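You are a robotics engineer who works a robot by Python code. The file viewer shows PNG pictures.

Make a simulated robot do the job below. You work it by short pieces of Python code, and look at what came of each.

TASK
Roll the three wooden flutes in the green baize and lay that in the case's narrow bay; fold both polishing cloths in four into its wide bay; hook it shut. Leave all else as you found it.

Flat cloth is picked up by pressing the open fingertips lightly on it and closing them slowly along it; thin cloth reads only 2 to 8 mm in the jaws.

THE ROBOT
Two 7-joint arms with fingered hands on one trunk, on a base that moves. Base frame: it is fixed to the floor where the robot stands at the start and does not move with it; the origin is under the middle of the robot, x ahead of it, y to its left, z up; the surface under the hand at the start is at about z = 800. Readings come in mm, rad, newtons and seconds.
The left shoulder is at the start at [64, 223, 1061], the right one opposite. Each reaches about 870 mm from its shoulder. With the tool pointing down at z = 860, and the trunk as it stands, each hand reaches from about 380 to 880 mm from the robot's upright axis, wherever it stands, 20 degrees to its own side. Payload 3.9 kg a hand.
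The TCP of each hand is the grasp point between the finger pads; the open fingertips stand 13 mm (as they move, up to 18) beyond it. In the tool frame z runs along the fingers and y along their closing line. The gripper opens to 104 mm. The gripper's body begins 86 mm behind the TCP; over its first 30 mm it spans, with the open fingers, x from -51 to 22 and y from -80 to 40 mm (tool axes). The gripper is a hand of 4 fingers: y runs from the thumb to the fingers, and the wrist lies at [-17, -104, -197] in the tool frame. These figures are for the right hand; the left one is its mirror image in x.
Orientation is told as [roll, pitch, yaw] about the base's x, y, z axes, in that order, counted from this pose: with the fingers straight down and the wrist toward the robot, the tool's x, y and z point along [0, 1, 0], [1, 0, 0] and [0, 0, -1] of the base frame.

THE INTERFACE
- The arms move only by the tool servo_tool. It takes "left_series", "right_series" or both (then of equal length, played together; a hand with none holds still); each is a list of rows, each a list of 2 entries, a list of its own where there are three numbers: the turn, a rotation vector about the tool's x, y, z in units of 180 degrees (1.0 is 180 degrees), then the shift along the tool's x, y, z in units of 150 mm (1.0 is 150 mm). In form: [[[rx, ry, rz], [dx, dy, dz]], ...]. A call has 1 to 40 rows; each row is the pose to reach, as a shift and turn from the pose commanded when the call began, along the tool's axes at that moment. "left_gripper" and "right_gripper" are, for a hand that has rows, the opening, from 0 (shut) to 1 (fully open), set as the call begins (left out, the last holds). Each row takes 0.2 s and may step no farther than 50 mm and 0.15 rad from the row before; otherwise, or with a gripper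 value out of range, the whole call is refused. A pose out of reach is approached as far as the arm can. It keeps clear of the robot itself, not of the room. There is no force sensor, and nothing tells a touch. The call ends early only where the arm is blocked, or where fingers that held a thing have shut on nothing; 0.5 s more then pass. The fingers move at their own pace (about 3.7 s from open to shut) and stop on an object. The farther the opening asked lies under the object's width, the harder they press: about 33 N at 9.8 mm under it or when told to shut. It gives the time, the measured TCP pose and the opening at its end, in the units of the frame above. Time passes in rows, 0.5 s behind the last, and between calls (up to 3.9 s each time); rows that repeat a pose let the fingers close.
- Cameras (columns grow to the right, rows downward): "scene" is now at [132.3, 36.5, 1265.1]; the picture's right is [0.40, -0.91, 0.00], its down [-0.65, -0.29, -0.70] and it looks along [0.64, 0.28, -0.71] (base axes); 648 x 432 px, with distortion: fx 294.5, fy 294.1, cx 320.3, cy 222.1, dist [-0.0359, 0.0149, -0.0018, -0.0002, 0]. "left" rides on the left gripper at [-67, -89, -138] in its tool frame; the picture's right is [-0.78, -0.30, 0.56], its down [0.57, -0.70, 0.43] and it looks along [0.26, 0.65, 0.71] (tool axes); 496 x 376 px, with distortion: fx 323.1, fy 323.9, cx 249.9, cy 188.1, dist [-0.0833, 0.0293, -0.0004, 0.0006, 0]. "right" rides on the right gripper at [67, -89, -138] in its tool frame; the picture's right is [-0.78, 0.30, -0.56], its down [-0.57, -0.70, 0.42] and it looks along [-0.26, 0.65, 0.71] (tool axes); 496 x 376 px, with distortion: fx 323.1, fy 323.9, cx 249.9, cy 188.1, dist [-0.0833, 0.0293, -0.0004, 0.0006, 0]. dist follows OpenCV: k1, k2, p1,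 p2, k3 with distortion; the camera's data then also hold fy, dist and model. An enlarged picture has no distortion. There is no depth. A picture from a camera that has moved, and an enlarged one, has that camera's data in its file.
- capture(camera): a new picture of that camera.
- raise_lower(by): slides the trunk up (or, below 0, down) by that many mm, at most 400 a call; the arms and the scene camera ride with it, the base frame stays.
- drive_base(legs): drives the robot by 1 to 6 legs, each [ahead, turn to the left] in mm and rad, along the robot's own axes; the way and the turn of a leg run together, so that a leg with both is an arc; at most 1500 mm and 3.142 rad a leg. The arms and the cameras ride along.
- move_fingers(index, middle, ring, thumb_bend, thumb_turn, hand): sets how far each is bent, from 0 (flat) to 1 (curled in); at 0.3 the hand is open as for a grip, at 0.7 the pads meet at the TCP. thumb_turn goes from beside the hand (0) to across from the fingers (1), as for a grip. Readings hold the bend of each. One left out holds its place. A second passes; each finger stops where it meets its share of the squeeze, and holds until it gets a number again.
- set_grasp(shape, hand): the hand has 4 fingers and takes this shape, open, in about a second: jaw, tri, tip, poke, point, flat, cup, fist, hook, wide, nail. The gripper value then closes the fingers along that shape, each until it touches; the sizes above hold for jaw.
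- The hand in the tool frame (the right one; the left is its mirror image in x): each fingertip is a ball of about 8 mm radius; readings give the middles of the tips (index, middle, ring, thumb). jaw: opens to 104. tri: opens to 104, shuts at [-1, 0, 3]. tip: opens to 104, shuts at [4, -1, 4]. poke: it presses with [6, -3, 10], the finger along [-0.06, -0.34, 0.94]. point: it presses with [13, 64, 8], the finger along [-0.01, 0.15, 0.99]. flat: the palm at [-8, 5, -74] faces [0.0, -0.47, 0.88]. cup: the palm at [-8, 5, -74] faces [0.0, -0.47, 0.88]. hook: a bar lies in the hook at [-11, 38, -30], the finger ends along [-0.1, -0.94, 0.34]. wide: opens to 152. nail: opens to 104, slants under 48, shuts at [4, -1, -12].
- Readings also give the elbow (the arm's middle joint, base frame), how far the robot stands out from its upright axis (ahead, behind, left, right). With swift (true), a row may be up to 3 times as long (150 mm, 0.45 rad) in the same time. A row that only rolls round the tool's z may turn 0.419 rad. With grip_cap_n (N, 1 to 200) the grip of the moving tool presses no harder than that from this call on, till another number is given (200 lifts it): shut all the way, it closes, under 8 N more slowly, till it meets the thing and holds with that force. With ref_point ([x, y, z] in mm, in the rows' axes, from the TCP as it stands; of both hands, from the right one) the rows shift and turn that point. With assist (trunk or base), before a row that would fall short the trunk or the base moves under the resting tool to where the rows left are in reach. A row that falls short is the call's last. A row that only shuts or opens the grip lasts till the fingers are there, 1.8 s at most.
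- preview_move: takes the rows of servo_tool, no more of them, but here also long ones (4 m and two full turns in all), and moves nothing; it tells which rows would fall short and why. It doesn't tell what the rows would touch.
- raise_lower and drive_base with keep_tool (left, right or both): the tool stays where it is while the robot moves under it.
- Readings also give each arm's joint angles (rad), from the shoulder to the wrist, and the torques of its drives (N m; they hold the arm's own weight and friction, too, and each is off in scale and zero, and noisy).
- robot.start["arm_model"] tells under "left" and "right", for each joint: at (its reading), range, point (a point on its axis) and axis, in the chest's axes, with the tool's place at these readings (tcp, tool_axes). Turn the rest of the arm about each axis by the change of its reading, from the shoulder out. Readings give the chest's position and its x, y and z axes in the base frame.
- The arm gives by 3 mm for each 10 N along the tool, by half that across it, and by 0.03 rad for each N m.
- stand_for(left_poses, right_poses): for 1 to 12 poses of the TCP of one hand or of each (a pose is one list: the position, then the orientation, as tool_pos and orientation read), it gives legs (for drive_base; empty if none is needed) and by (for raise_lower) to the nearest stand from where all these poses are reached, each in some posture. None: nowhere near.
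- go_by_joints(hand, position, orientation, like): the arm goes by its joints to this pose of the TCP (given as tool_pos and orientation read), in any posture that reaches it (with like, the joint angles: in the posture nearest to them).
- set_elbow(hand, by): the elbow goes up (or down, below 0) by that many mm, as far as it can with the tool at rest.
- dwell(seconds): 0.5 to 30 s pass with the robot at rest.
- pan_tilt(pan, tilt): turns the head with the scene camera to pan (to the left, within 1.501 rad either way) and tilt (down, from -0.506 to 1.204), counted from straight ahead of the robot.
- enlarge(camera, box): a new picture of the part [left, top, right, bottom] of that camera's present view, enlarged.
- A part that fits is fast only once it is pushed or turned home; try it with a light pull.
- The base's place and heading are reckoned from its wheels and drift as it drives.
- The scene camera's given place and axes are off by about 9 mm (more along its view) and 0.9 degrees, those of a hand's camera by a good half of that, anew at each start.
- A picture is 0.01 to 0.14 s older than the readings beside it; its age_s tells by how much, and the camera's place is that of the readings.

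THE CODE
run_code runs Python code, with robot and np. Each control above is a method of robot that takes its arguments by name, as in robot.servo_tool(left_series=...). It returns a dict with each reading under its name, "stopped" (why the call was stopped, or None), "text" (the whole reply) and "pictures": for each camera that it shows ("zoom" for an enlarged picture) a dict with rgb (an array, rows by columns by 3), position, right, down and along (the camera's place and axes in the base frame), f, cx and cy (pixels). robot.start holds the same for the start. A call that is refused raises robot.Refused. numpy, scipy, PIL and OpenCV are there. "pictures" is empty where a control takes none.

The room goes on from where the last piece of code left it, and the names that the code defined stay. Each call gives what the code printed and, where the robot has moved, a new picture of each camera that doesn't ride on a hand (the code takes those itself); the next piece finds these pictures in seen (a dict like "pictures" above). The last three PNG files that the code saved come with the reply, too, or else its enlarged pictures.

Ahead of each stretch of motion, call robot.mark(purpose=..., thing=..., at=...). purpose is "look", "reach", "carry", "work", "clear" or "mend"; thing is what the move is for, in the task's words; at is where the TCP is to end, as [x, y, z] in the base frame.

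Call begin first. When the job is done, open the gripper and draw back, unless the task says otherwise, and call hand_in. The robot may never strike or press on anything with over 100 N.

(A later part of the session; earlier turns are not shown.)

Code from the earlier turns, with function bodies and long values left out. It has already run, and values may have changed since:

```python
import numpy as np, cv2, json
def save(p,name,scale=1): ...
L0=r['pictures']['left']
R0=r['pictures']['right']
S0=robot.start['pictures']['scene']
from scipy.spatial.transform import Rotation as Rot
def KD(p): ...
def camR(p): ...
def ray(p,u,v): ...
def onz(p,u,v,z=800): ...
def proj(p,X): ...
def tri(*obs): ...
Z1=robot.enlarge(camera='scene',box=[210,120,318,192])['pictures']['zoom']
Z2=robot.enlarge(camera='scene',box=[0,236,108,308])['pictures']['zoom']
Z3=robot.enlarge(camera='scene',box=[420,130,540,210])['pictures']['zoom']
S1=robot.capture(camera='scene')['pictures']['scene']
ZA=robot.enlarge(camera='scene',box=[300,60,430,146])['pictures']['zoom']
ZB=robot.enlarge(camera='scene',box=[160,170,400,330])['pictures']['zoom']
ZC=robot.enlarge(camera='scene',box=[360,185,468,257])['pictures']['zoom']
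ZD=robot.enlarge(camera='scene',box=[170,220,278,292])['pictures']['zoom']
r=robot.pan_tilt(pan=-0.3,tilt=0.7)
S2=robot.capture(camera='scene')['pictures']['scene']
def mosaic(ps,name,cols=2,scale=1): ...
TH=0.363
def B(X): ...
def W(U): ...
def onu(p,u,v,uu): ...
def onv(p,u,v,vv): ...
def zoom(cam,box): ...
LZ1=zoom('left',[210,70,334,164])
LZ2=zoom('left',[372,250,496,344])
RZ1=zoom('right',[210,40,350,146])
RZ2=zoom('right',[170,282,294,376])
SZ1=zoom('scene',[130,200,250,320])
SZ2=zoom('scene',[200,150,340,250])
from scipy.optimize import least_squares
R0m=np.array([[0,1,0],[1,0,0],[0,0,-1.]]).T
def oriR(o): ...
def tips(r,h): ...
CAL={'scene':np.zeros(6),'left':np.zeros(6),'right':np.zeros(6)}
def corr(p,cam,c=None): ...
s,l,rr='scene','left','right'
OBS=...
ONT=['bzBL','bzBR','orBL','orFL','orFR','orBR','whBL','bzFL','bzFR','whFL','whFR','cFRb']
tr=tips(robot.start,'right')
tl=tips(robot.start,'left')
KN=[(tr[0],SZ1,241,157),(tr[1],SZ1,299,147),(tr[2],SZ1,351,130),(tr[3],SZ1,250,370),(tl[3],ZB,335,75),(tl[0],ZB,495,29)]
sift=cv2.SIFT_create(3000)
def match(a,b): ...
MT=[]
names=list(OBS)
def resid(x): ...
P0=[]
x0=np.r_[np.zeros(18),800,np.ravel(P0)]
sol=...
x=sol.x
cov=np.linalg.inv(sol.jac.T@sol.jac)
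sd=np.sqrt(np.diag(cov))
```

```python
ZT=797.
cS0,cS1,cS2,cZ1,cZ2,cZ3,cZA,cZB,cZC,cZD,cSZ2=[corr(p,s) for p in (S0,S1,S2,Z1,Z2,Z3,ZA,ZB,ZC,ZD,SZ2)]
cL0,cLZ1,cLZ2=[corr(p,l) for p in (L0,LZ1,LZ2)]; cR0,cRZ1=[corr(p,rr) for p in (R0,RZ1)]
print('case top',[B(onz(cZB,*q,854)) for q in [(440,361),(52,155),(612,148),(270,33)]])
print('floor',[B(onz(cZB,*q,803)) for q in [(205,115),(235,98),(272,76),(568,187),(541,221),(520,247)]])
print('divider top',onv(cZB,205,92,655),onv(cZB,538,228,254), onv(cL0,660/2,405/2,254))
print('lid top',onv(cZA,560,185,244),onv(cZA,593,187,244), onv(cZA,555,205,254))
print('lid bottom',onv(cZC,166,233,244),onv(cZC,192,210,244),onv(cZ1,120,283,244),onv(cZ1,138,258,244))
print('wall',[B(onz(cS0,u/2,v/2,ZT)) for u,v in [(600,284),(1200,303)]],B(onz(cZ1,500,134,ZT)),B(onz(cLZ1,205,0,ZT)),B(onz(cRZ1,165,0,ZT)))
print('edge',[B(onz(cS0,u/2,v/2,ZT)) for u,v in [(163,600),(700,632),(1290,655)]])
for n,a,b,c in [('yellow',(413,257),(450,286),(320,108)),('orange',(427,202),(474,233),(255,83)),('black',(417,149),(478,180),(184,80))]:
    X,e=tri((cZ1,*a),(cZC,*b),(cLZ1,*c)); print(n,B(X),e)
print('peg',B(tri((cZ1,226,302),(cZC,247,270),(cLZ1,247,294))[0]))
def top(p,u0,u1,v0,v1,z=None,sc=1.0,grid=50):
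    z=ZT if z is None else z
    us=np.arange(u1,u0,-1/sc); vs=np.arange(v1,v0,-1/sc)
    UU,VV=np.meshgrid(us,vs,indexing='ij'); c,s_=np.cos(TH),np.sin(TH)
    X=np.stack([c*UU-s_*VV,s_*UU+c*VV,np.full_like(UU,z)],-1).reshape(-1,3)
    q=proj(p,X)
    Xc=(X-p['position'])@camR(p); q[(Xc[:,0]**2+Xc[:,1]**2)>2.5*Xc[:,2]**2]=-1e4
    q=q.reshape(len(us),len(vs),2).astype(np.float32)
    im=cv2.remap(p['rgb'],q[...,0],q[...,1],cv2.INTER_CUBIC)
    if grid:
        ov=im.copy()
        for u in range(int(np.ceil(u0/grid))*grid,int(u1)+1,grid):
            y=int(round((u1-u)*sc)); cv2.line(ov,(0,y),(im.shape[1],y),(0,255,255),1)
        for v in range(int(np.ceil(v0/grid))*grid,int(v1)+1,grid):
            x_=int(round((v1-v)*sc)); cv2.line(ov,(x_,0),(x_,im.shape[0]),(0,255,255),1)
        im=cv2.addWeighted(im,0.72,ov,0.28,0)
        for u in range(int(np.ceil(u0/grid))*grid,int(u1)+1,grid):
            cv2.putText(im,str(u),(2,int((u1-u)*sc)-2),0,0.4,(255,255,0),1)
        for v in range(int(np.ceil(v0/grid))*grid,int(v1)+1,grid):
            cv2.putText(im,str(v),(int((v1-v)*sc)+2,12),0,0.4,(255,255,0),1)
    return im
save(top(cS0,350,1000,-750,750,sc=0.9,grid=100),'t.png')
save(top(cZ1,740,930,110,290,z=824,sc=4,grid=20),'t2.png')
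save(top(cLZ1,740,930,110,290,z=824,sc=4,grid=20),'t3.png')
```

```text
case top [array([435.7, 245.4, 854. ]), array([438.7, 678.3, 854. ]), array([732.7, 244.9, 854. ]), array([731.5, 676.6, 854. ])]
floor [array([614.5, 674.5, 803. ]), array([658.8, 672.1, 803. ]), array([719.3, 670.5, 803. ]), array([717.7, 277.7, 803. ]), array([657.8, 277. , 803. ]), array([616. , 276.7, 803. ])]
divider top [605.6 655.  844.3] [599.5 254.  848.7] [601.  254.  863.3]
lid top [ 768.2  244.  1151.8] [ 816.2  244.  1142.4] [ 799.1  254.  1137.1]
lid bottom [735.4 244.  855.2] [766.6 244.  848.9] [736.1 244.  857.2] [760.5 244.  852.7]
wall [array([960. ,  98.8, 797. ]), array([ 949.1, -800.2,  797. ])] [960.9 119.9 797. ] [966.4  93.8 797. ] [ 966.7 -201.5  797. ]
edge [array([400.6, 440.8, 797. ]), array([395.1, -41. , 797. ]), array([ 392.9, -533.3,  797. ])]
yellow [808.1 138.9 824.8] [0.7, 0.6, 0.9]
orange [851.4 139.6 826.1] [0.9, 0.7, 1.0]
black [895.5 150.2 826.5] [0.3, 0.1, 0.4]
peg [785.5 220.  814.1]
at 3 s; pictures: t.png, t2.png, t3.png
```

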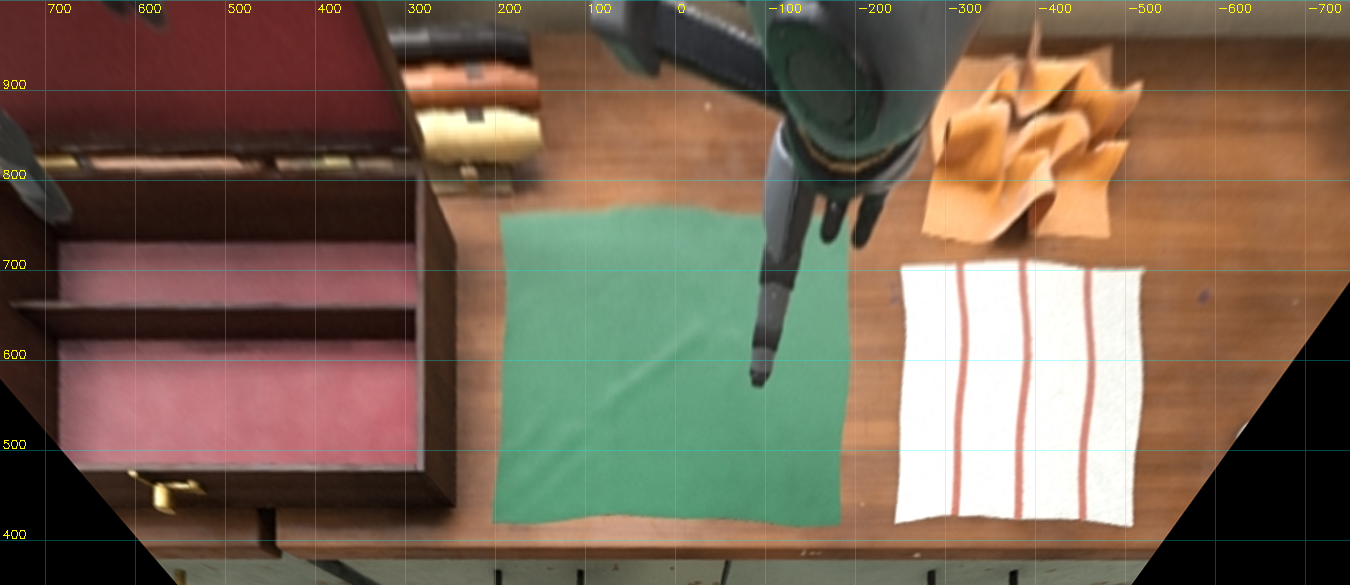

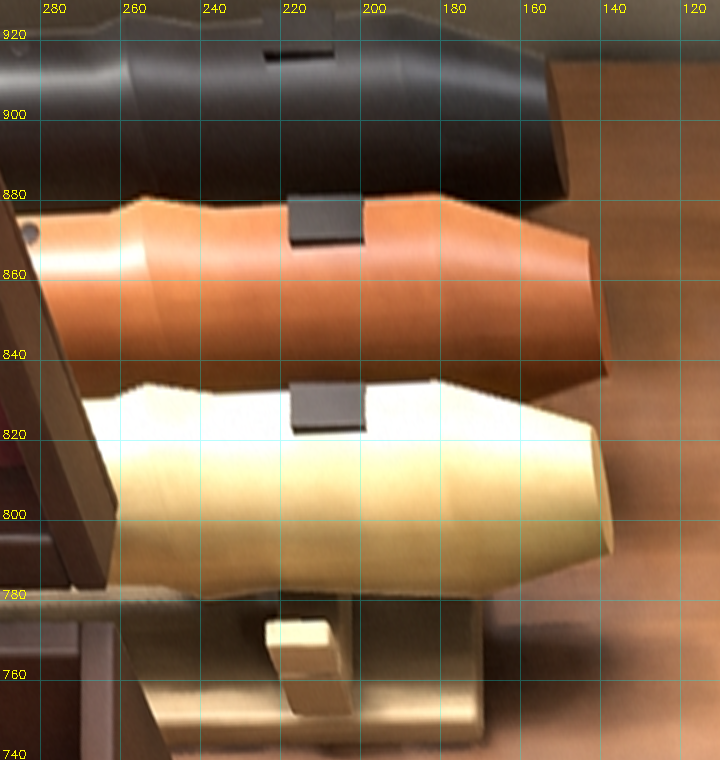

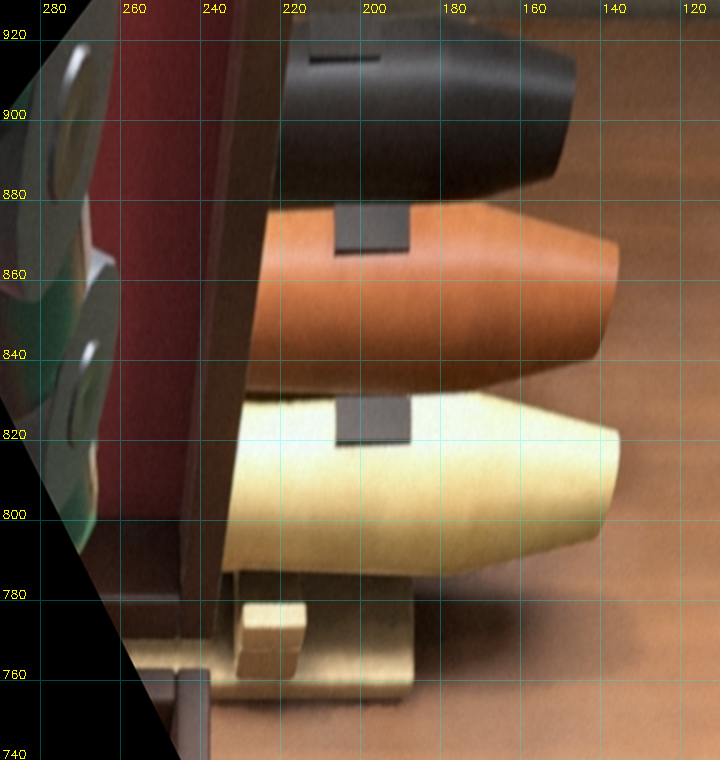

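```python
AM=robot.start['arm_model']
def fk(h,q):
    m=AM[h]; R=np.eye(3); t=np.zeros(3); pts=[]; axs=[]
    for i in range(7):
        a=np.array(m['axis'][i]); a=a/np.linalg.norm(a); p=np.array(m['point'][i])
        pts.append(R@p+t); axs.append(R@a)
        th=q[i]-m['at'][i]; K=np.array([[0,-a[2],a[1]],[a[2],0,-a[0]],[-a[1],a[0],0]])
        Ri=np.eye(3)+np.sin(th)*K+(1-np.cos(th))*K@K
        t=R@(p-Ri@p)+t; R=R@Ri
    return R@np.array(m['tcp'])+t, R@np.array(m['tool_axes']).T, np.array(pts), np.array(axs)
def ik(h,p,R,q0,it=60):
    rg=np.array(AM[h]['range']); q=np.array(q0,float); mid=rg.mean(1); half=(rg[:,1]-rg[:,0])/2
    for k in range(it):
        pp,RR,pts,axs=fk(h,q)
        e=np.r_[(p-pp)/300,Rot.from_matrix(R@RR.T).as_rotvec()]
        J=np.vstack([np.cross(axs,pp-pts).T/300,axs.T])
        Ji=J.T@np.linalg.inv(J@J.T+1e-3*np.eye(6))
        z=-0.3*((q-mid)/half)**5
        dq=Ji@e+((np.eye(7)-Ji@J)@z if k<it-10 else 0); n=np.abs(dq).max()
        if n>0.3: dq*=0.3/n
        q=np.clip(q+dq,rg[:,0]+0.02,rg[:,1]-0.02)
    pp,RR,pts,axs=fk(h,q)
    return q,np.linalg.norm(p-pp),np.linalg.norm(Rot.from_matrix(R@RR.T).as_rotvec()),np.min(np.minimum(q-rg[:,0],rg[:,1]-q)),pts
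def Rz(a): return Rot.from_euler('z',a).as_matrix()
def ori(fwd=0,lean=0,yaw=0):
    # bench-frame tool rotation. fwd>0: fingers point away from robot; lean>0: wrist goes to the right (about tool y); yaw about vertical (deg)
    return Rz(np.radians(yaw))@Rot.from_euler('y',-np.radians(fwd)).as_matrix()@R0m@Rot.from_euler('y',np.radians(lean)).as_matrix()
print(ori(25,8)@np.array([17,-104,-197.]))
def test(st,poses,q0=None):
    # st: (u,v,heading rel. bench,chest z)
    out=[]; q={h:np.array(AM[h]['at']) for h in AM} if q0 is None else dict(q0)
    for n,h,p,R in poses:
        Rb=Rz(st[2]); o=np.array([st[0],st[1],st[3]])
        qq,ep,er,mg,pts=ik(h,Rb.T@(np.array(p,float)-o),Rb.T@R,q[h]); 
        if ep<3: q[h]=qq
        print(f'{n:10s}{h[0]} err {ep:5.1f} {er:4.2f} margin {mg:4.2f} q',np.round(qq,2).tolist(),'elbow',Rb@pts[3]+o,'w',Rb@pts[5]+o)
PS=[('yel','left',(808,185,825),ori(25,8)),('blk','left',(895,190,825),ori(25,8)),('blkout','left',(895,-110,850),ori(25,8)),('place','left',(530,-110,815),ori(25,8)),('place3','left',(592,-110,815),ori(25,8)),
('near','left',(440,120,812),ori()),('near','right',(440,-110,812),ori()),('far','left',(745,120,812),ori()),('far','right',(745,-110,812),ori())]
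for st in [(50,0,0,1060),(80,0,0,1060),(80,0,0,1160)]:
    print(st); test(st,PS)
```

```text
[-177.7  -10.6  135. ]
(50, 0, 0, 1060)
yel       l err   0.0 0.00 margin 1.01 q [0.79, 0.72, -0.87, 1.5, 0.07, -0.98, 1.08] elbow [342.6 367.5 925.4] w [630.1 174.3 959.4]
blk       l err   0.0 0.00 margin 0.92 q [1.01, 0.52, -0.89, 0.98, 0.15, -0.75, 0.98] elbow [390.3 299.8 950.3] w [717.1 179.3 959.4]
blkout    l err  45.6 0.05 margin 0.09 q [1.56, -0.22, -2.48, 0.16, 1.57, -0.68, 1.32] elbow [ 381.5   71.5 1006.7] w [697.2 -84.5 984.1]
place     l err   0.0 0.00 margin 0.29 q [0.34, -0.11, -1.07, 1.74, -0.8, -1.6, 1.0] elbow [224.7 158.9 795. ] w [ 352.1 -120.7  949.4]
place3    l err   0.0 0.00 margin 0.37 q [0.56, -0.04, -1.02, 1.62, -0.59, -1.58, 1.09] elbow [284.2 171.8 821.3] w [ 414.1 -120.7  949.4]
near      l err   2.2 0.01 margin 0.02 q [-0.2, -0.08, -0.65, 2.49, -0.48, -1.76, 0.27] elbow [ 86.5 182.8 774.1] w [ 336.7  135.8 1007.1]
near      r err   0.0 0.00 margin 0.03 q [1.54, 1.34, -1.56, 2.48, -2.23, 1.26, -1.49] elbow [ 313.4 -442.1 1143.1] w [ 335.5 -126.8 1008.6]
far       l err   0.0 0.00 margin 0.57 q [0.75, 0.37, -0.49, 1.51, 0.31, -1.44, 0.65] elbow [350.2 283.3 881.3] w [ 640.5  136.8 1008.6]
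far       r err   0.0 0.00 margin 0.77 q [1.56, 0.88, -1.63, 1.27, -1.83, 0.85, -2.23] elbow [ 399.  -345.  1115.2] w [ 640.6 -126.7 1008.6]
(80, 0, 0, 1060)
yel       l err   0.0 0.00 margin 0.87 q [0.73, 0.78, -0.85, 1.64, 0.05, -1.03, 1.1] elbow [355.7 384.6 920.4] w [630.1 174.3 959.4]
blk       l err   0.0 0.00 margin 1.00 q [0.92, 0.6, -0.87, 1.19, 0.12, -0.84, 1.01] elbow [402.8 327.7 937.2] w [717.1 179.3 959.4]
blkout    l err   6.9 0.01 margin 0.14 q [1.61, -0.23, -2.43, 0.26, 1.46, -0.7, 1.41] elbow [ 410.7   64.2 1020.8] w [ 712.4 -115.2  985.1]
place     l err   0.0 0.00 margin 0.26 q [0.22, -0.15, -1.11, 1.79, -0.91, -1.59, 0.96] elbow [220.8 151.7 786.6] w [ 352.1 -120.7  949.4]
place3    l err   0.0 0.00 margin 0.32 q [0.45, -0.08, -1.04, 1.68, -0.7, -1.59, 1.04] elbow [285.2 164.8 806.6] w [ 414.1 -120.7  949.4]
near      l err  24.0 0.07 margin 0.02 q [-0.37, -0.14, -0.75, 2.49, -0.61, -1.7, 0.19] elbow [ 72.  158.8 786.7] w [346.2 123.2 992.2]
near      r err  36.4 0.08 margin 0.02 q [1.6, 1.34, -1.61, 2.49, -2.24, 1.29, -1.4] elbow [ 342.1 -439.9 1153.3] w [ 363.9 -128.9 1009. ]
far       l err   0.0 0.00 margin 0.56 q [0.73, 0.53, -0.62, 1.68, 0.42, -1.45, 0.8] elbow [371.4 327.  891.4] w [ 640.5  136.8 1008.6]
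far       r err   0.0 0.00 margin 0.87 q [1.57, 0.95, -1.63, 1.43, -1.9, 0.88, -2.13] elbow [ 418.8 -361.9 1122.4] w [ 640.6 -126.7 1008.6]
(80, 0, 0, 1160)
yel       l err   0.0 0.00 margin 0.98 q [0.56, 0.58, -0.78, 1.42, -0.2, -0.85, 1.12] elbow [329.9 347.4 962.6] w [630.1 174.3 959.4]
blk       l err   0.0 0.00 margin 0.83 q [0.82, 0.43, -0.81, 0.92, -0.14, -0.63, 1.1] elbow [390.2 289.6 995.9] w [717.1 179.3 959.4]
blkout    l err  34.4 0.17 margin 0.02 q [1.38, -0.31, -2.55, 0.11, 1.5, -0.63, 1.53] elbow [ 389.5   67.1 1059.4] w [694.4 -99.1 996.4]
place     l err   0.0 0.00 margin 0.35 q [0.15, -0.05, -1.15, 1.62, -0.94, -1.43, 1.19] elbow [203.5 180.3 877.2] w [ 352.1 -120.7  949.4]
place3    l err   0.0 0.00 margin 0.39 q [0.37, -0.02, -1.12, 1.51, -0.75, -1.42, 1.25] elbow [265.3 184.6 894.2] w [ 414.1 -120.7  949.4]
near      l err   0.0 0.00 margin 0.07 q [-0.42, 0.3, -0.73, 2.44, -0.41, -1.4, 0.61] elbow [ 45.  285.2 894.9] w [ 335.5  136.8 1008.6]
near      r err   0.0 0.00 margin 0.06 q [1.44, 1.11, -1.81, 2.45, -2.6, 1.29, -1.21] elbow [ 387.1 -410.4 1198. ] w [ 335.5 -126.8 1008.6]
far       l err   0.0 0.00 margin 0.75 q [0.57, 0.38, -0.59, 1.52, 0.22, -1.26, 0.73] elbow [337.4 297.  944.7] w [ 640.5  136.8 1008.6]
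far       r err   0.0 0.00 margin 0.83 q [1.46, 0.82, -1.72, 1.31, -2.03, 0.74, -2.01] elbow [ 433.9 -340.2 1180. ] w [ 640.6 -126.8 1008.6]
at 3 s; pictures: none, as the robot has not moved
```

```python
from scipy.interpolate import PchipInterpolator
OFF=np.zeros(3)   # base = Rz(TH)@bench + OFF
def B(X): return Rz(-TH)@(np.array(X,float)-OFF)
def W(U): return Rz(TH)@np.array(U,float)+OFF
def onu(p,u,v,uu):
    o,d=ray(p,u,v); o=B(o); d=Rz(-TH)@d; return o+d*(uu-o[0])/d[0]
def onv(p,u,v,vv):
    o,d=ray(p,u,v); o=B(o); d=Rz(-TH)@d; return o+d*(vv-o[1])/d[1]
def bz(p,u,v,z=None): return B(onz(p,u,v,ZT if z is None else z))
LAST=r; CMD={}
def meas(h,r=None):
    r=LAST if r is None else r
    return np.array(r[h+'_tool_pos'],float),oriR(r[h+'_orientation'])
def sync(hs=('left','right')):
    for h in hs: CMD[h]=meas(h)
sync()
def cur(h): p,R=CMD[h]; return B(p),Rz(-TH)@R
def mb(h): p,R=meas(h); return B(p),Rz(-TH)@R
def btips(h): return np.array([B(t) for t in tips(LAST,h)])
def plan(paths,v=40,w=0.12,vend=None,ramp=2.5):
    # paths: {hand:[(p,R),...]} bench frame; equal number of waypoints per hand
    n=len(next(iter(paths.values()))); data={}
    for h,wp in paths.items():
        assert len(wp)==n
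        p0,R0_=cur(h); P=[p0];Q=[np.zeros(3)];Rl=R0_
        for p,R in wp:
            R=Rl if R is None else R; Rl=R
            P.append(np.array(p,float)); Q.append(Rot.from_matrix(R0_.T@R).as_rotvec())
        data[h]=(np.array(P),np.array(Q),R0_)
    vs=np.broadcast_to(np.array(v,float),(n,))
    seg=np.array([max(max(np.linalg.norm(P[i+1]-P[i])/vs[i],np.linalg.norm(Q[i+1]-Q[i])/w) for P,Q,_ in data.values()) for i in range(n)])
    seg=np.maximum(seg,0.05); S=np.r_[0,np.cumsum(seg)]
    f={h:(PchipInterpolator(S,P),PchipInterpolator(S,Q),R0_) for h,(P,Q,R0_) in data.items()}
    ss=np.linspace(0,S[-1],600); ds=np.zeros(599); vloc=np.interp((ss[1:]+ss[:-1])/2,(S[1:]+S[:-1])/2,vs)
    for h,(fp,fq,_) in f.items():
        ds=np.maximum(ds,np.maximum(np.linalg.norm(np.diff(fp(ss),axis=0),axis=1)/vloc,np.linalg.norm(np.diff(fq(ss),axis=0),axis=1)/w))
    L=np.r_[0,np.cumsum(ds+1e-9)]; N=max(1,int(np.ceil(L[-1]+(ramp-1 if L[-1]>1 else 0))))
    k=np.arange(N); sp=np.minimum(1,np.minimum((k+1)/ramp,(N-k)/ramp)); 
    while sp.sum()<L[-1]:
        N+=1;k=np.arange(N); sp=np.minimum(1,np.minimum((k+1)/ramp,(N-k)/ramp))
    st=np.interp(np.cumsum(sp)/sp.sum()*L[-1],L,ss)
    return {h:[(fp(t),R0_@Rot.from_rotvec(fq(t)).as_matrix()) for t in st] for h,(fp,fq,R0_) in f.items()}
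def rows_of(h,seq):
    p0,R0_=cur(h)
    return [[(Rot.from_matrix(R0_.T@R).as_rotvec()/np.pi).tolist(),(R0_.T@(p-p0)/150).tolist()] for p,R in seq]
def status(hs=('left','right')):
    for h in hs:
        p,R=mb(h); pc,Rc=cur(h)
        print(h[0],'tcp',p,'dev',p-pc,'rot dev %.3f'%np.linalg.norm(Rot.from_matrix(Rc.T@R).as_rotvec()),'w',LAST[h+'_width'],'elbow',B(LAST[h+'_elbow']),'q',np.round(LAST[h+'_joint angles'],2).tolist())
def run(seqs,grip=None,hold=0,quiet=False,**kw):
    global LAST
    seqs={h:list(sq)+[sq[-1]]*hold for h,sq in seqs.items()}
    N=len(next(iter(seqs.values()))); i=0
    while i<N:
        a=dict(kw)
        for h,sq in seqs.items():
            a[h+'_series']=rows_of(h,sq[i:i+40])
            if grip and h in grip and i==0: a[h+'_gripper']=float(np.clip(grip[h]/104,0,1))
        r=robot.servo_tool(**a); LAST=r
        for h,sq in seqs.items():
            p,R=sq[min(i+40,N)-1]; CMD[h]=(W(p),Rz(TH)@R)
        extra=[t for t in r['text'].split('\n') if ':' not in t or t.split(':')[0] not in r]
        if r['stopped'] or not quiet: print('stopped:',r['stopped'],extra,'t',r['time'],'chest',r['chest position'][2])
        if r['stopped']:
            status(list(seqs)); sync(list(seqs)); return False
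        i+=40
    if not quiet: status(list(seqs))
    return True
def go(left=None,right=None,v=40,w=0.12,grip=None,hold=0,ramp=2.5,**kw):
    paths={h:x for h,x in (('left',left),('right',right)) if x is not None}
    return run(plan(paths,v,w,ramp=ramp),grip,hold,**kw)
def prev(left=None,right=None):
    a={h+'_series':rows_of(h,[(np.array(p,float),R) for p,R in x]) for h,x in (('left',left),('right',right)) if x is not None}
    r=robot.preview_move(**a); print(r['text'])
def grip(d,n=1,**kw): return run({h:[cur(h)]*n for h in d},d,**kw)
def mark(purpose,thing,at): robot.mark(purpose=purpose,thing=thing,at=[float(a) for a in W(at)])
def cap(c): return corr(robot.capture(camera=c)['pictures'][c],c)
def zoom(c,box): return corr(robot.enlarge(camera=c,box=[int(round(b)) for b in box])['pictures']['zoom'],c)
def zoomat(c,U,size,base=None):
    p=base or cap(c); q=proj(p,W(U))[0]; H,Wd=p['rgb'].shape[:2]; w=size; h=size*H/Wd
    x0=np.clip(q[0]-w/2,0,Wd-w); y0=np.clip(q[1]-h/2,0,H-h)
    return zoom(c,[x0,y0,x0+w,y0+h])
def draw(p,pts,col=(255,0,255),r=3,lines=()):
    im=(p['rgb'] if isinstance(p,dict) else p).copy()
    for U in pts:
        q=proj(p,W(U))[0]
        if abs(q).max()<5000: cv2.circle(im,(int(round(q[0])),int(round(q[1]))),r,col,1,cv2.LINE_AA)
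    for a,b in lines:
        qs=proj(p,[W(np.array(a)+t*(np.array(b)-np.array(a))) for t in np.linspace(0,1,12)])
        if abs(qs).max()<5000: cv2.polylines(im,[np.round(qs).astype(np.int32)],False,(0,255,255),1,cv2.LINE_AA)
    q=dict(p); q['rgb']=im; return q
def top(p,u0,u1,v0,v1,z=None,sc=1.0,grid=50):
    z=ZT if z is None else z
    us=np.arange(u1,u0,-1/sc); vs=np.arange(v1,v0,-1/sc)
    UU,VV=np.meshgrid(us,vs,indexing='ij')
    X=np.stack([UU,VV,np.full_like(UU,z)],-1).reshape(-1,3)@Rz(TH).T+OFF
    q=proj(p,X)
    Xc=(X-p['position'])@camR(p); q[(Xc[:,0]**2+Xc[:,1]**2)>2.5*Xc[:,2]**2]=-1e4
    q=q.reshape(len(us),len(vs),2).astype(np.float32)
    im=cv2.remap(p['rgb'],q[...,0],q[...,1],cv2.INTER_CUBIC)
    if grid:
        ov=im.copy(); gu=range(int(np.ceil(u0/grid))*grid,int(u1)+1,grid); gv=range(int(np.ceil(v0/grid))*grid,int(v1)+1,grid)
        for u in gu: y=int(round((u1-u)*sc)); cv2.line(ov,(0,y),(im.shape[1],y),(0,255,255),1)
        for v in gv: x_=int(round((v1-v)*sc)); cv2.line(ov,(x_,0),(x_,im.shape[0]),(0,255,255),1)
        im=cv2.addWeighted(im,0.72,ov,0.28,0)
        for u in gu: cv2.putText(im,str(u),(2,int((u1-u)*sc)-2),0,0.4,(255,0,255),1)
        for v in gv: cv2.putText(im,str(v),(int((v1-v)*sc)+2,12),0,0.4,(255,0,255),1)
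    return im
status()
PS=[('pre','left',(640,180,950),ori(20,8))]+PS[:5]
for st in [(0,0,-0.363,1060),(0,0,-0.363,1130)]:
    print(st); test(st,PS)
prev(left=[((640,180,950),ori(20,8)),((808,185,825),ori(25,8)),((895,185,825),ori(25,8)),((895,-60,850),ori(25,8)),((530,-110,815),ori(25,8))])
prev(right=[((420,-430,1000),ori(0,0,-10))])
```

```text
l tcp [ 514.2  320.3 1042.4] dev [0. 0. 0.] rot dev 0.000 w 103.7 elbow [202.9 455.5 973.1] q [-0.3, 1.16, 1.08, 2.25, 1.51, -1.78, 0.26]
r tcp [501.5 -87.3 951.8] dev [0. 0. 0.] rot dev 0.000 w 103.7 elbow [ 253.2 -375.4 1148. ] q [1.71, 0.61, -1.2, 1.68, -1.99, 1.57, -1.73]
(0, 0, -0.363, 1060)
pre       l err   0.0 0.00 margin 0.17 q [-0.17, 1.66, 0.1, 2.35, 0.58, -1.22, 1.33] elbow [ 262.1  447.9 1085.6] w [ 474.5  169.3 1099.4]
yel       l err   0.0 0.00 margin 0.89 q [0.47, 1.18, -0.65, 1.63, 0.16, -0.91, 1.24] elbow [345.7 375.5 967.3] w [630.1 174.3 959.4]
blk       l err   0.0 0.00 margin 1.13 q [0.73, 0.98, -0.72, 1.16, 0.23, -0.74, 1.05] elbow [393.3 309.2 959.6] w [717.1 179.3 959.4]
blkout    l err   0.0 0.00 margin 0.42 q [1.31, 0.31, -1.25, 0.45, 0.34, -0.85, 1.28] elbow [ 424.    68.4 1005.7] w [ 717.1 -120.7  984.4]
place     l err   0.0 0.00 margin 0.42 q [0.19, 0.03, -0.72, 1.91, -0.87, -1.58, 0.92] elbow [212.3 143.3 779.6] w [ 352.1 -120.7  949.4]
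place3    l err   0.0 0.00 margin 0.46 q [0.31, 0.06, -0.61, 1.79, -0.76, -1.51, 0.92] elbow [249.4 136.7 791.4] w [ 414.1 -120.7  949.4]
(0, 0, -0.363, 1130)
pre       l err   0.0 0.00 margin 0.20 q [-0.09, 1.38, -0.14, 2.31, 0.3, -1.26, 1.25] elbow [ 260.   443.2 1069.6] w [ 474.5  169.3 1099.4]
yel       l err   0.0 0.00 margin 1.03 q [0.37, 0.98, -0.57, 1.48, -0.03, -0.83, 1.22] elbow [332.4 352.  982.1] w [630.1 174.3 959.4]
blk       l err   0.0 0.00 margin 0.95 q [0.66, 0.82, -0.63, 0.99, 0.04, -0.62, 1.08] elbow [385.8 281.1 989.5] w [717.1 179.3 959.4]
blkout    l err   5.0 0.01 margin 0.03 q [1.39, 0.15, -2.54, 0.26, 1.41, -0.59, 1.56] elbow [ 406.4   42.2 1057.7] w [ 712.4 -117.6  985.2]
place     l err   0.0 0.00 margin 0.47 q [0.1, 0.07, -0.75, 1.8, -0.91, -1.45, 1.08] elbow [192.3 164.4 843.7] w [ 352.1 -120.7  949.4]
place3    l err   0.0 0.00 margin 0.52 q [0.25, 0.12, -0.67, 1.68, -0.78, -1.4, 1.09] elbow [239.  159.9 855.1] w [ 414.1 -120.7  949.4]
left hand would fall short: row 5 (row 5: the arm would meet the other arm; short by 289.0 mm and 0.0 rad; another posture of the arm reaches the last pose; with assist the robot looks for a place from which the rows are in reach)
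left fingertips at the last pose, as now bent (base frame): [[590.0, 94.0, 836.0], [582.0, 115.0, 839.0], [571.0, 136.0, 845.0], [484.0, 66.0, 789.0]]
every row is in reach
right fingertips at the last pose, as now bent (base frame): [[601.0, -230.0, 997.0], [606.0, -253.0, 996.0], [610.0, -277.0, 1000.0], [486.0, -264.0, 999.0]]
at 3 s; pictures: scene
```

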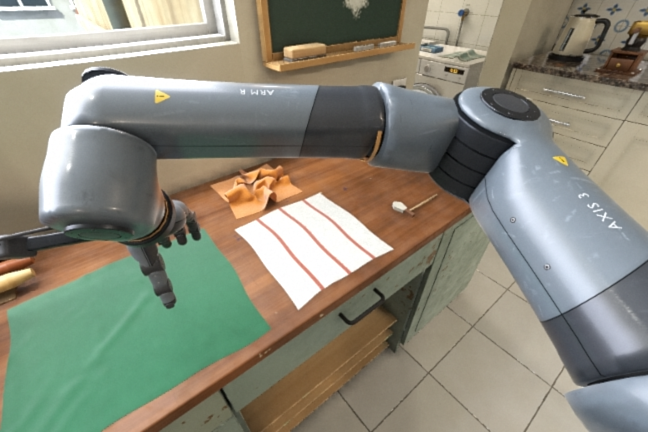

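```python
RF=ori(25,8)
mark('reach','yellow flute',(762,166,905))
LAST=robot.pan_tilt(pan=0.42,tilt=0.70)
go(left=[((590,190,1000),ori(12,5,-8)),((762,166,905),RF)],right=[((490,-260,985),ori(0,0,-15)),((450,-420,1000),ori(0,0,-10))],grip={'left':40})
print(LAST['left_fingertips'],LAST['left_bend'])
L=cap('left'); S=cap('scene')
fl=[((808,139,825),(808,260,825)),((851.5,140,825),(851.5,260,825)),((895.5,150,825),(895.5,260,825))]
save(draw(L,btips('left'),lines=fl),'l.png',2)
save(draw(zoomat('scene',(760,200,900),220,S),btips('left'),lines=fl),'z.png',1.5)
```

```text
stopped: None [] t 7.8 chest 1059.4
l tcp [761.  165.7 904.9] dev [-1.  -0.3 -0.1] rot dev 0.004 w 40.7 elbow [ 335.2  325.1 1217.9] q [-0.87, 2.44, 0.36, 1.83, 0.46, -0.68, 2.06]
r tcp [ 449.8 -420.3 1000.2] dev [-0.2 -0.3  0.2] rot dev 0.002 w 103.7 elbow [  20.1 -517.9 1142. ] q [1.33, 1.56, -1.01, 1.78, -1.56, 1.15, -2.73]
[[-8.4, 27.4, 4.0], [11.4, 27.5, 3.9], [31.9, 28.0, -0.1], [0.3, -28.2, 2.4]] [0.55, 0.55, 0.54, 0.54, 1.0]
at 8 s; pictures: scene, l.png, z.png
```

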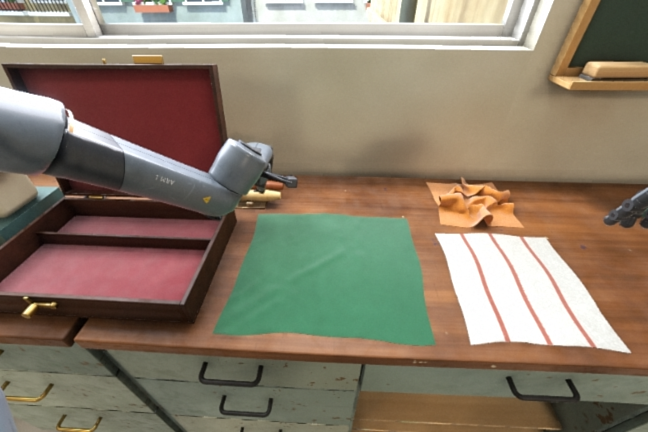

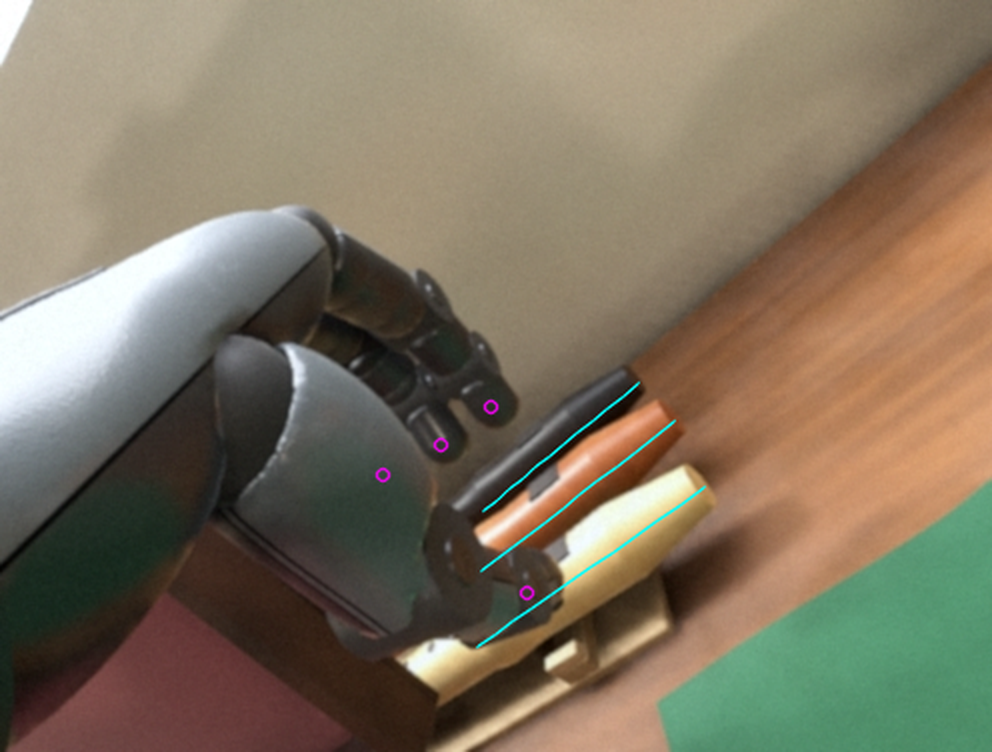

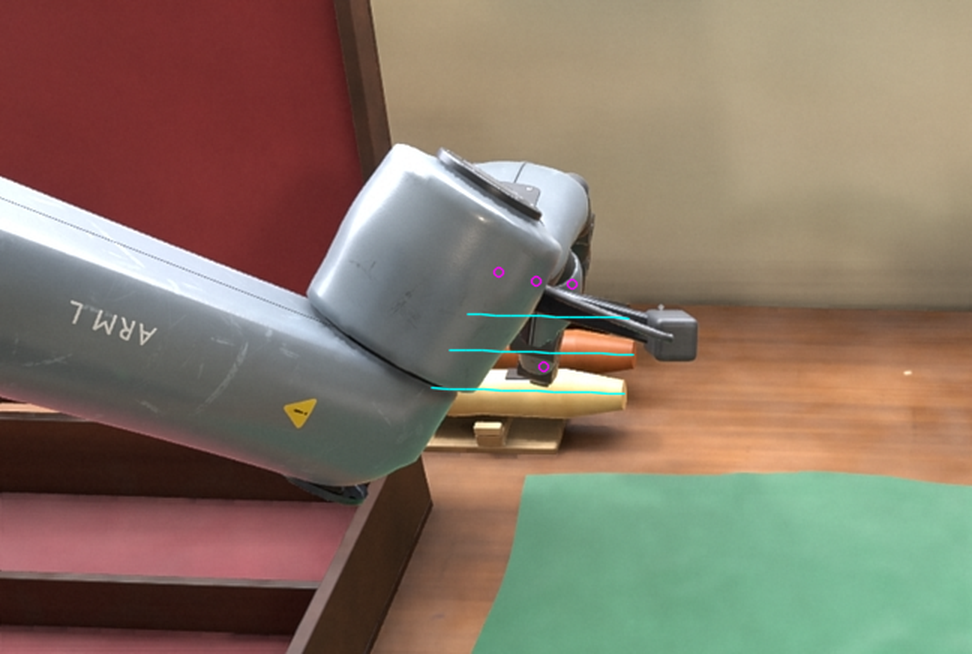

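```python
LZ=zoom('left',[250,170,374,264]); LZb=zoom('left',[200,250,366,376])
def arm_pts(h,r=None,q=None):
    r=LAST if r is None else r
    q=r[h+'_joint angles'] if q is None else q
    p,R,pts,axs=fk(h,q); C=np.array(r['chest axes']).T; o=np.array(r['chest position'])
    return B(C@p+o),np.array([B(C@x+o) for x in pts]),np.array([Rz(-TH)@C@a for a in axs])
p,pts,axs=arm_pts('left'); print(p,pts,axs*100)
Zs=zoomat('scene',(660,200,950),260,S)
save(draw(Zs,list(pts[3:])+[pts[5]+axs[5]*k for k in (-100,-50,50,100)],lines=[(pts[5]-100*axs[5],pts[5]+100*axs[5]),(pts[4],pts[4]-250*axs[4])]),'z.png',1.5)
mosaic([LZ,LZb],'m.png',scale=1.3)
```

```text
[761.3 165.9 905.2] [[ 120.   118.6 1059.5]
 [ 129.2  187.2 1066.5]
 [ 184.2  231.6 1116.8]
 [ 335.4  325.6 1217.7]
 [ 422.4  289.9 1155.1]
 [ 583.4  154.7 1039.7]
 [ 631.8  161.  1014.2]] [[-33.9 -89.3 -29.6]
 [ 68.3  -1.7 -73.1]
 [-63.4 -51.1 -58. ]
 [-10.   79.8 -59.5]
 [-57.6  44.1  68.8]
 [-44.7  53.5 -71.7]
 [-87.9 -11.4  46.3]]
at 8 s; pictures: z.png, m.png
```

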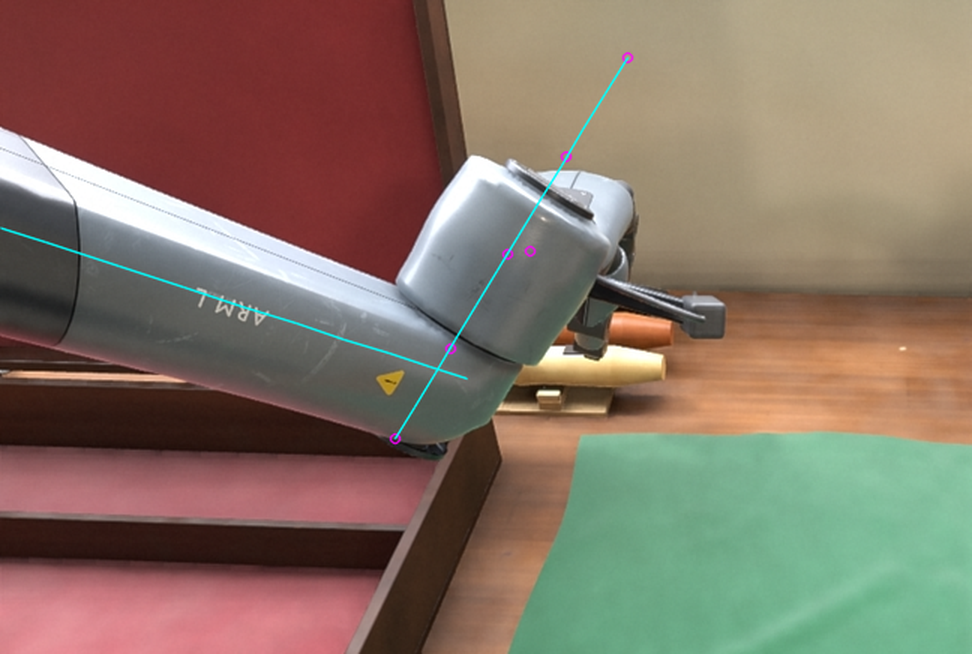

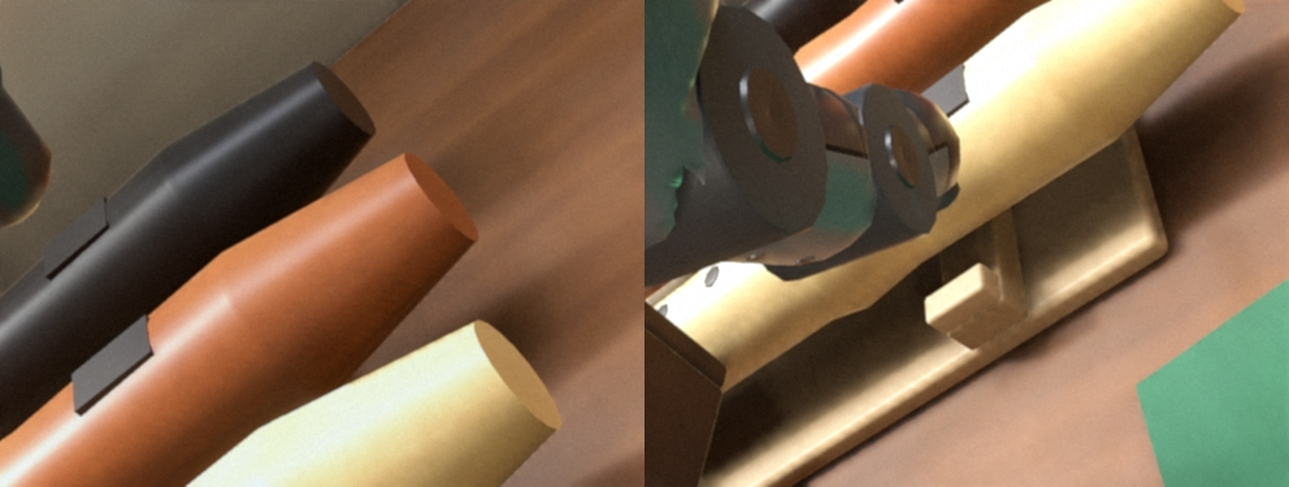

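```python
Zf=zoomat('scene',(820,150,825),108,S)
for n,a,b,c,d in [('yellow',(413,257),(450,286),(320,108),(517,375)),('orange',(427,202),(474,233),(255,83),(441,196)),('black',(417,149),(478,180),(184,80),(345,98))]:
    X,e=tri((cZ1,*a),(cZC,*b),(cLZ1,*c),(LZ,d[0]/1.3,d[1]/1.3)); print(n,B(X),e, 'on z825',bz(LZ,d[0]/1.3,d[1]/1.3,825.5))
print('bzBL',bz(LZb,(1137-645)/1.3,385/1.3), B(tri((cZ1,279,370),(LZb,(1137-645)/1.3,385/1.3))[0]))
print('rack',B(tri((cZ1,322,335),(LZb,(1158-645)/1.3,240/1.3))[0]), 'peg',B(tri((cZ1,226,302),(LZb,(962-645)/1.3,292/1.3))[0]))
print('lid corner',onv(LZb,(725-645)/1.3,380/1.3,244), bz(LZb,(725-645)/1.3,380/1.3,850))
print('win',B(tri((cZ1,288,173),(LZ,112/1.3,364/1.3))[0]),B(tri((cZ1,292,122),(LZ,76/1.3,238/1.3))[0]))
```

```text
yellow [807.7 139.1 825.5] [0.8, 1.0, 0.7, 1.0] on z825 [808.8 139.9 825.5]
orange [851.5 139.6 826.4] [1.3, 0.8, 0.7, 1.1] on z825 [854.8 140.3 825.5]
black [895.9 150.  826.6] [0.7, 0.5, 0.0, 1.2] on z825 [900.2 150.5 825.5]
bzBL [762.9 194.7 797. ] [764.8 195.9 793.8]
rack [786.1 180.7 797.9] peg [788.5 221.1 812.3]
lid corner [760.6 244.  854.9] [765.9 250.4 850. ]
win [854.5 202.3 838.2] [897.5 208.3 839.5]
at 8 s; pictures: 035_zoom.png
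```

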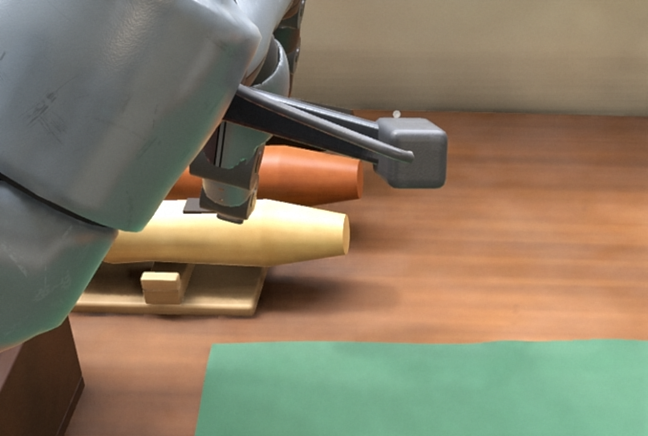

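```python
zt=RF[:,2]
G=np.array([809,190,825.])
mark('reach','yellow flute',G)
go(left=[(G-40*zt,RF),(G,RF)],v=[30,14])
L=cap('left'); print(btips('left'))
Za=zoom('left',[150,150,400,340])
save(draw(Za,btips('left')),'l.png',2)
save(zoomat('scene',(720,200,880),200),'z.png',1.5)
```

```text
stopped: None [] t 9.3 chest 1059.8
l tcp [800.8 187.9 844. ] dev [-8.2 -2.1 19. ] rot dev 0.005 w 40.7 elbow [ 368.6  297.5 1185.1] q [-1.16, 2.56, 0.42, 1.56, 0.28, -0.55, 2.31]
[[827.8 180.3 850.9]
 [826.6 199.8 853.5]
 [824.2 219.6 859.8]
 [776.2 188.4 830. ]]
at 9 s; pictures: scene, l.png, z.png
```

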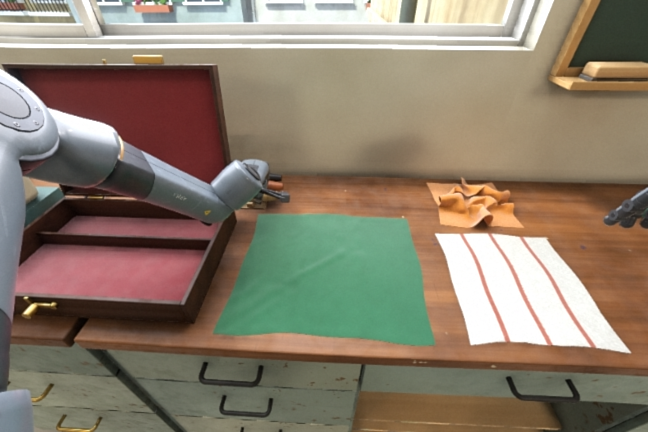

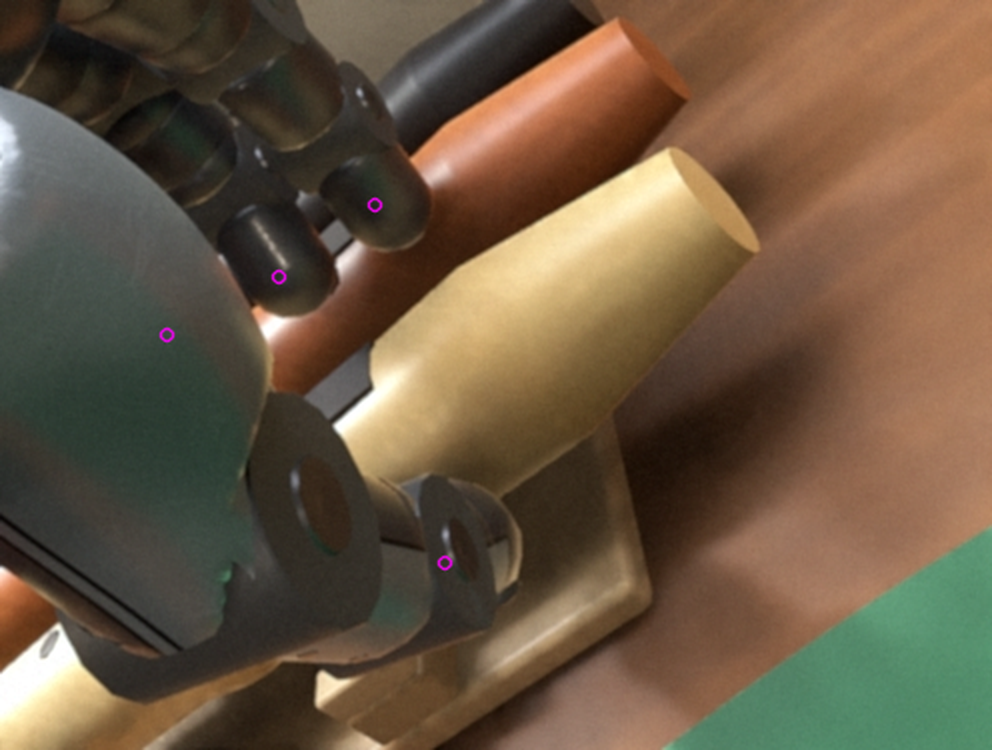

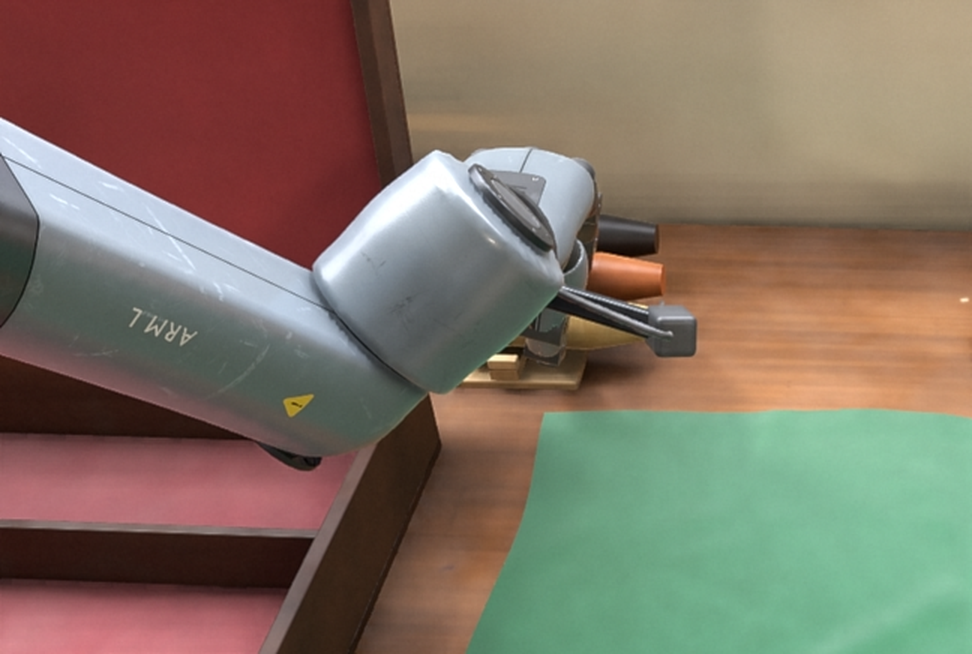

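```python
print(LAST['text'][:900]); print([k for k in LAST if k not in robot.start])
LID_A=np.radians(9.5)
def dist_box(P,lo,hi): 
    d=np.maximum(np.maximum(np.array(lo)-P,P-np.array(hi)),0); return np.linalg.norm(d,axis=-1)
def obst(P,lid=True):
    P=np.atleast_2d(P); d={}
    d['case']=dist_box(P,(437,245,790),(732,678,854)).min()
    d['bench']=dist_box(P,(380,-1200,0),(1000,2000,797)).min()
    d['wall']=(960-P[:,0]).min()
    if lid:
        Q=P-[735,0,855]; n=np.array([np.cos(LID_A),0,-np.sin(LID_A)]); t=np.array([np.sin(LID_A),0,np.cos(LID_A)])
        d['lid']=dist_box(np.stack([Q@n,Q[:,1],Q@t],1),(0,244,0),(30,679,298)).min()
    return d
def clear(h,q,r=None,lid=True):
    p,pts,axs=arm_pts(h,r,q); sg=1 if h=='left' else SGR
    e=pts[5]+sg*68*axs[5]
    P=np.vstack([np.linspace(pts[3],e,15),np.linspace(pts[5]-sg*5*axs[5],e,5),np.linspace(pts[5],pts[6],3)])
    return {k:round(float(x-45)) for k,x in obst(P,lid).items()}
SGR=1
def chestT(r=None):
    r=LAST if r is None else r
    return np.array(r['chest axes']).T,np.array(r['chest position'])
def selfmotion(h,q,p,R,step,n):
    C,o=chestT(); pc=C.T@(W(p)-o); Rc=C.T@Rz(TH)@R; q=np.array(q,float); out=[]; last=None
    for k in range(n):
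        for it in range(8):
            pp,RR,pts,axs=fk(h,q); e=np.r_[(pc-pp)/300,Rot.from_matrix(Rc@RR.T).as_rotvec()]
            J=np.vstack([np.cross(axs,pp-pts).T/300,axs.T]); q=q+np.linalg.pinv(J)@e
        out.append(q.copy()); nv=np.linalg.svd(J)[2][-1]
        if last is None:
            if (fk(h,q+1e-3*nv)[2][3][2]-pts[3][2])*step<0: nv=-nv
        elif nv@last<0: nv=-nv
        last=nv; q=q+abs(step)*nv
    return out
sync(['left'])
p,R=cur('left')
for q in selfmotion('left',LAST['left_joint angles'],p,R,-0.25,16):
    print(np.round(q,2).tolist(),arm_pts('left',None,q)[1][3],clear('left',q))
```

```text
time: 9.3
left_tool_pos: [681.9, 460.0, 844.0]
left_orientation: [0.136, -0.436, 0.368]
left_width: 40.7
left_shape: jaw
left_bend: [0.55, 0.55, 0.54, 0.54, 1.0]
left_fingertips: [[-8.4, 27.4, 4.0], [11.4, 27.5, 3.9], [31.9, 28.0, -0.1], [0.3, -28.2, 2.4]]
left_joint angles: [-1.159, 2.562, 0.417, 1.559, 0.278, -0.55, 2.309]
left_joint torques: [14.67, 0.82, 5.54, -4.4, -0.25, -1.0, 0.02]
left_elbow: [238.9, 409.0, 1185.1]
left hand out of reach, approached as far as the arm can: row 5 (row 5: joint 1, 2 at its end (1 is at the shoulder); short by 7.0 mm and 0.0 rad)
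right_tool_pos: [569.7, -233.2, 1000.4]
right_orientation: [0.0, -0.002, 0.189]
right_width: 103.7
right_shape: jaw
right_bend: [0.3, 0.3, 0.3, 0.3, 0.98]
right_fingertips: [[11.9, 58.9, 2.9], [-10.7, 60.3, 3.7], [-34.8, 60.4, -0.6], [0.4, -60.0, 1.1]]
right_joint angles: [1.328, 1.559, -1.012, 1.782, -1.559, 1.152, -2.726]

['left hand out of reach, approached as far as the arm can', "left joints allow a turn about the tool's z of"]
[-1.16, 2.56, 0.42, 1.56, 0.28, -0.55, 2.31] [ 369.2  297.8 1185.5] {'case': 43, 'bench': 98, 'wall': 244, 'lid': 55}
[-1.26, 2.49, 0.58, 1.56, 0.3, -0.59, 2.18] [ 366.6  315.6 1170.8] {'case': 39, 'bench': 92, 'wall': 244, 'lid': 55}
[-1.38, 2.44, 0.75, 1.55, 0.31, -0.63, 2.06] [ 363.8  329.8 1155.8] {'case': 37, 'bench': 88, 'wall': 244, 'lid': 55}
[-1.51, 2.4, 0.93, 1.55, 0.31, -0.66, 1.96] [ 361.   340.9 1141.2] {'case': 37, 'bench': 85, 'wall': 244, 'lid': 55}
[-1.65, 2.37, 1.12, 1.54, 0.3, -0.68, 1.88] [ 358.2  349.5 1127.1] {'case': 37, 'bench': 82, 'wall': 244, 'lid': 55}
[-1.8, 2.36, 1.3, 1.53, 0.29, -0.71, 1.8] [ 355.4  356.4 1113.2] {'case': 38, 'bench': 80, 'wall': 244, 'lid': 55}
[-1.95, 2.36, 1.49, 1.53, 0.27, -0.73, 1.73] [ 352.5  361.8 1099.1] {'case': 40, 'bench': 79, 'wall': 244, 'lid': 55}
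[-2.09, 2.37, 1.67, 1.53, 0.26, -0.75, 1.65] [ 349.3  366.  1084.3] {'case': 42, 'bench': 78, 'wall': 244, 'lid': 55}
[-2.24, 2.39, 1.86, 1.53, 0.24, -0.78, 1.58] [ 345.8  369.  1068.2] {'case': 45, 'bench': 77, 'wall': 244, 'lid': 55}
[-2.37, 2.43, 2.04, 1.53, 0.21, -0.8, 1.49] [ 341.8  370.6 1050. ] {'case': 46, 'bench': 76, 'wall': 244, 'lid': 55}
[-2.5, 2.49, 2.22, 1.53, 0.19, -0.82, 1.4] [ 337.1  370.  1029.1] {'case': 47, 'bench': 76, 'wall': 244, 'lid': 55}
[-2.61, 2.56, 2.4, 1.53, 0.16, -0.85, 1.29] [ 331.5  366.2 1004.9] {'case': 47, 'bench': 77, 'wall': 244, 'lid': 55}
[-2.7, 2.66, 2.56, 1.53, 0.12, -0.88, 1.17] [325.2 357.7 977.9] {'case': 44, 'bench': 78, 'wall': 244, 'lid': 55}
[-2.76, 2.78, 2.71, 1.53, 0.08, -0.9, 1.03] [318.6 343.2 949.3] {'case': 37, 'bench': 81, 'wall': 244, 'lid': 55}
[-2.79, 2.91, 2.85, 1.52, 0.03, -0.92, 0.89] [312.1 322.3 921.7] {'case': 25, 'bench': 81, 'wall': 244, 'lid': 55}
[-2.8, 3.05, 2.98, 1.51, -0.03, -0.93, 0.74] [306.5 295.4 897.4] {'case': 16, 'bench': 63, 'wall': 244, 'lid': 55}
at 9 s; pictures: none, as the robot has not moved
```

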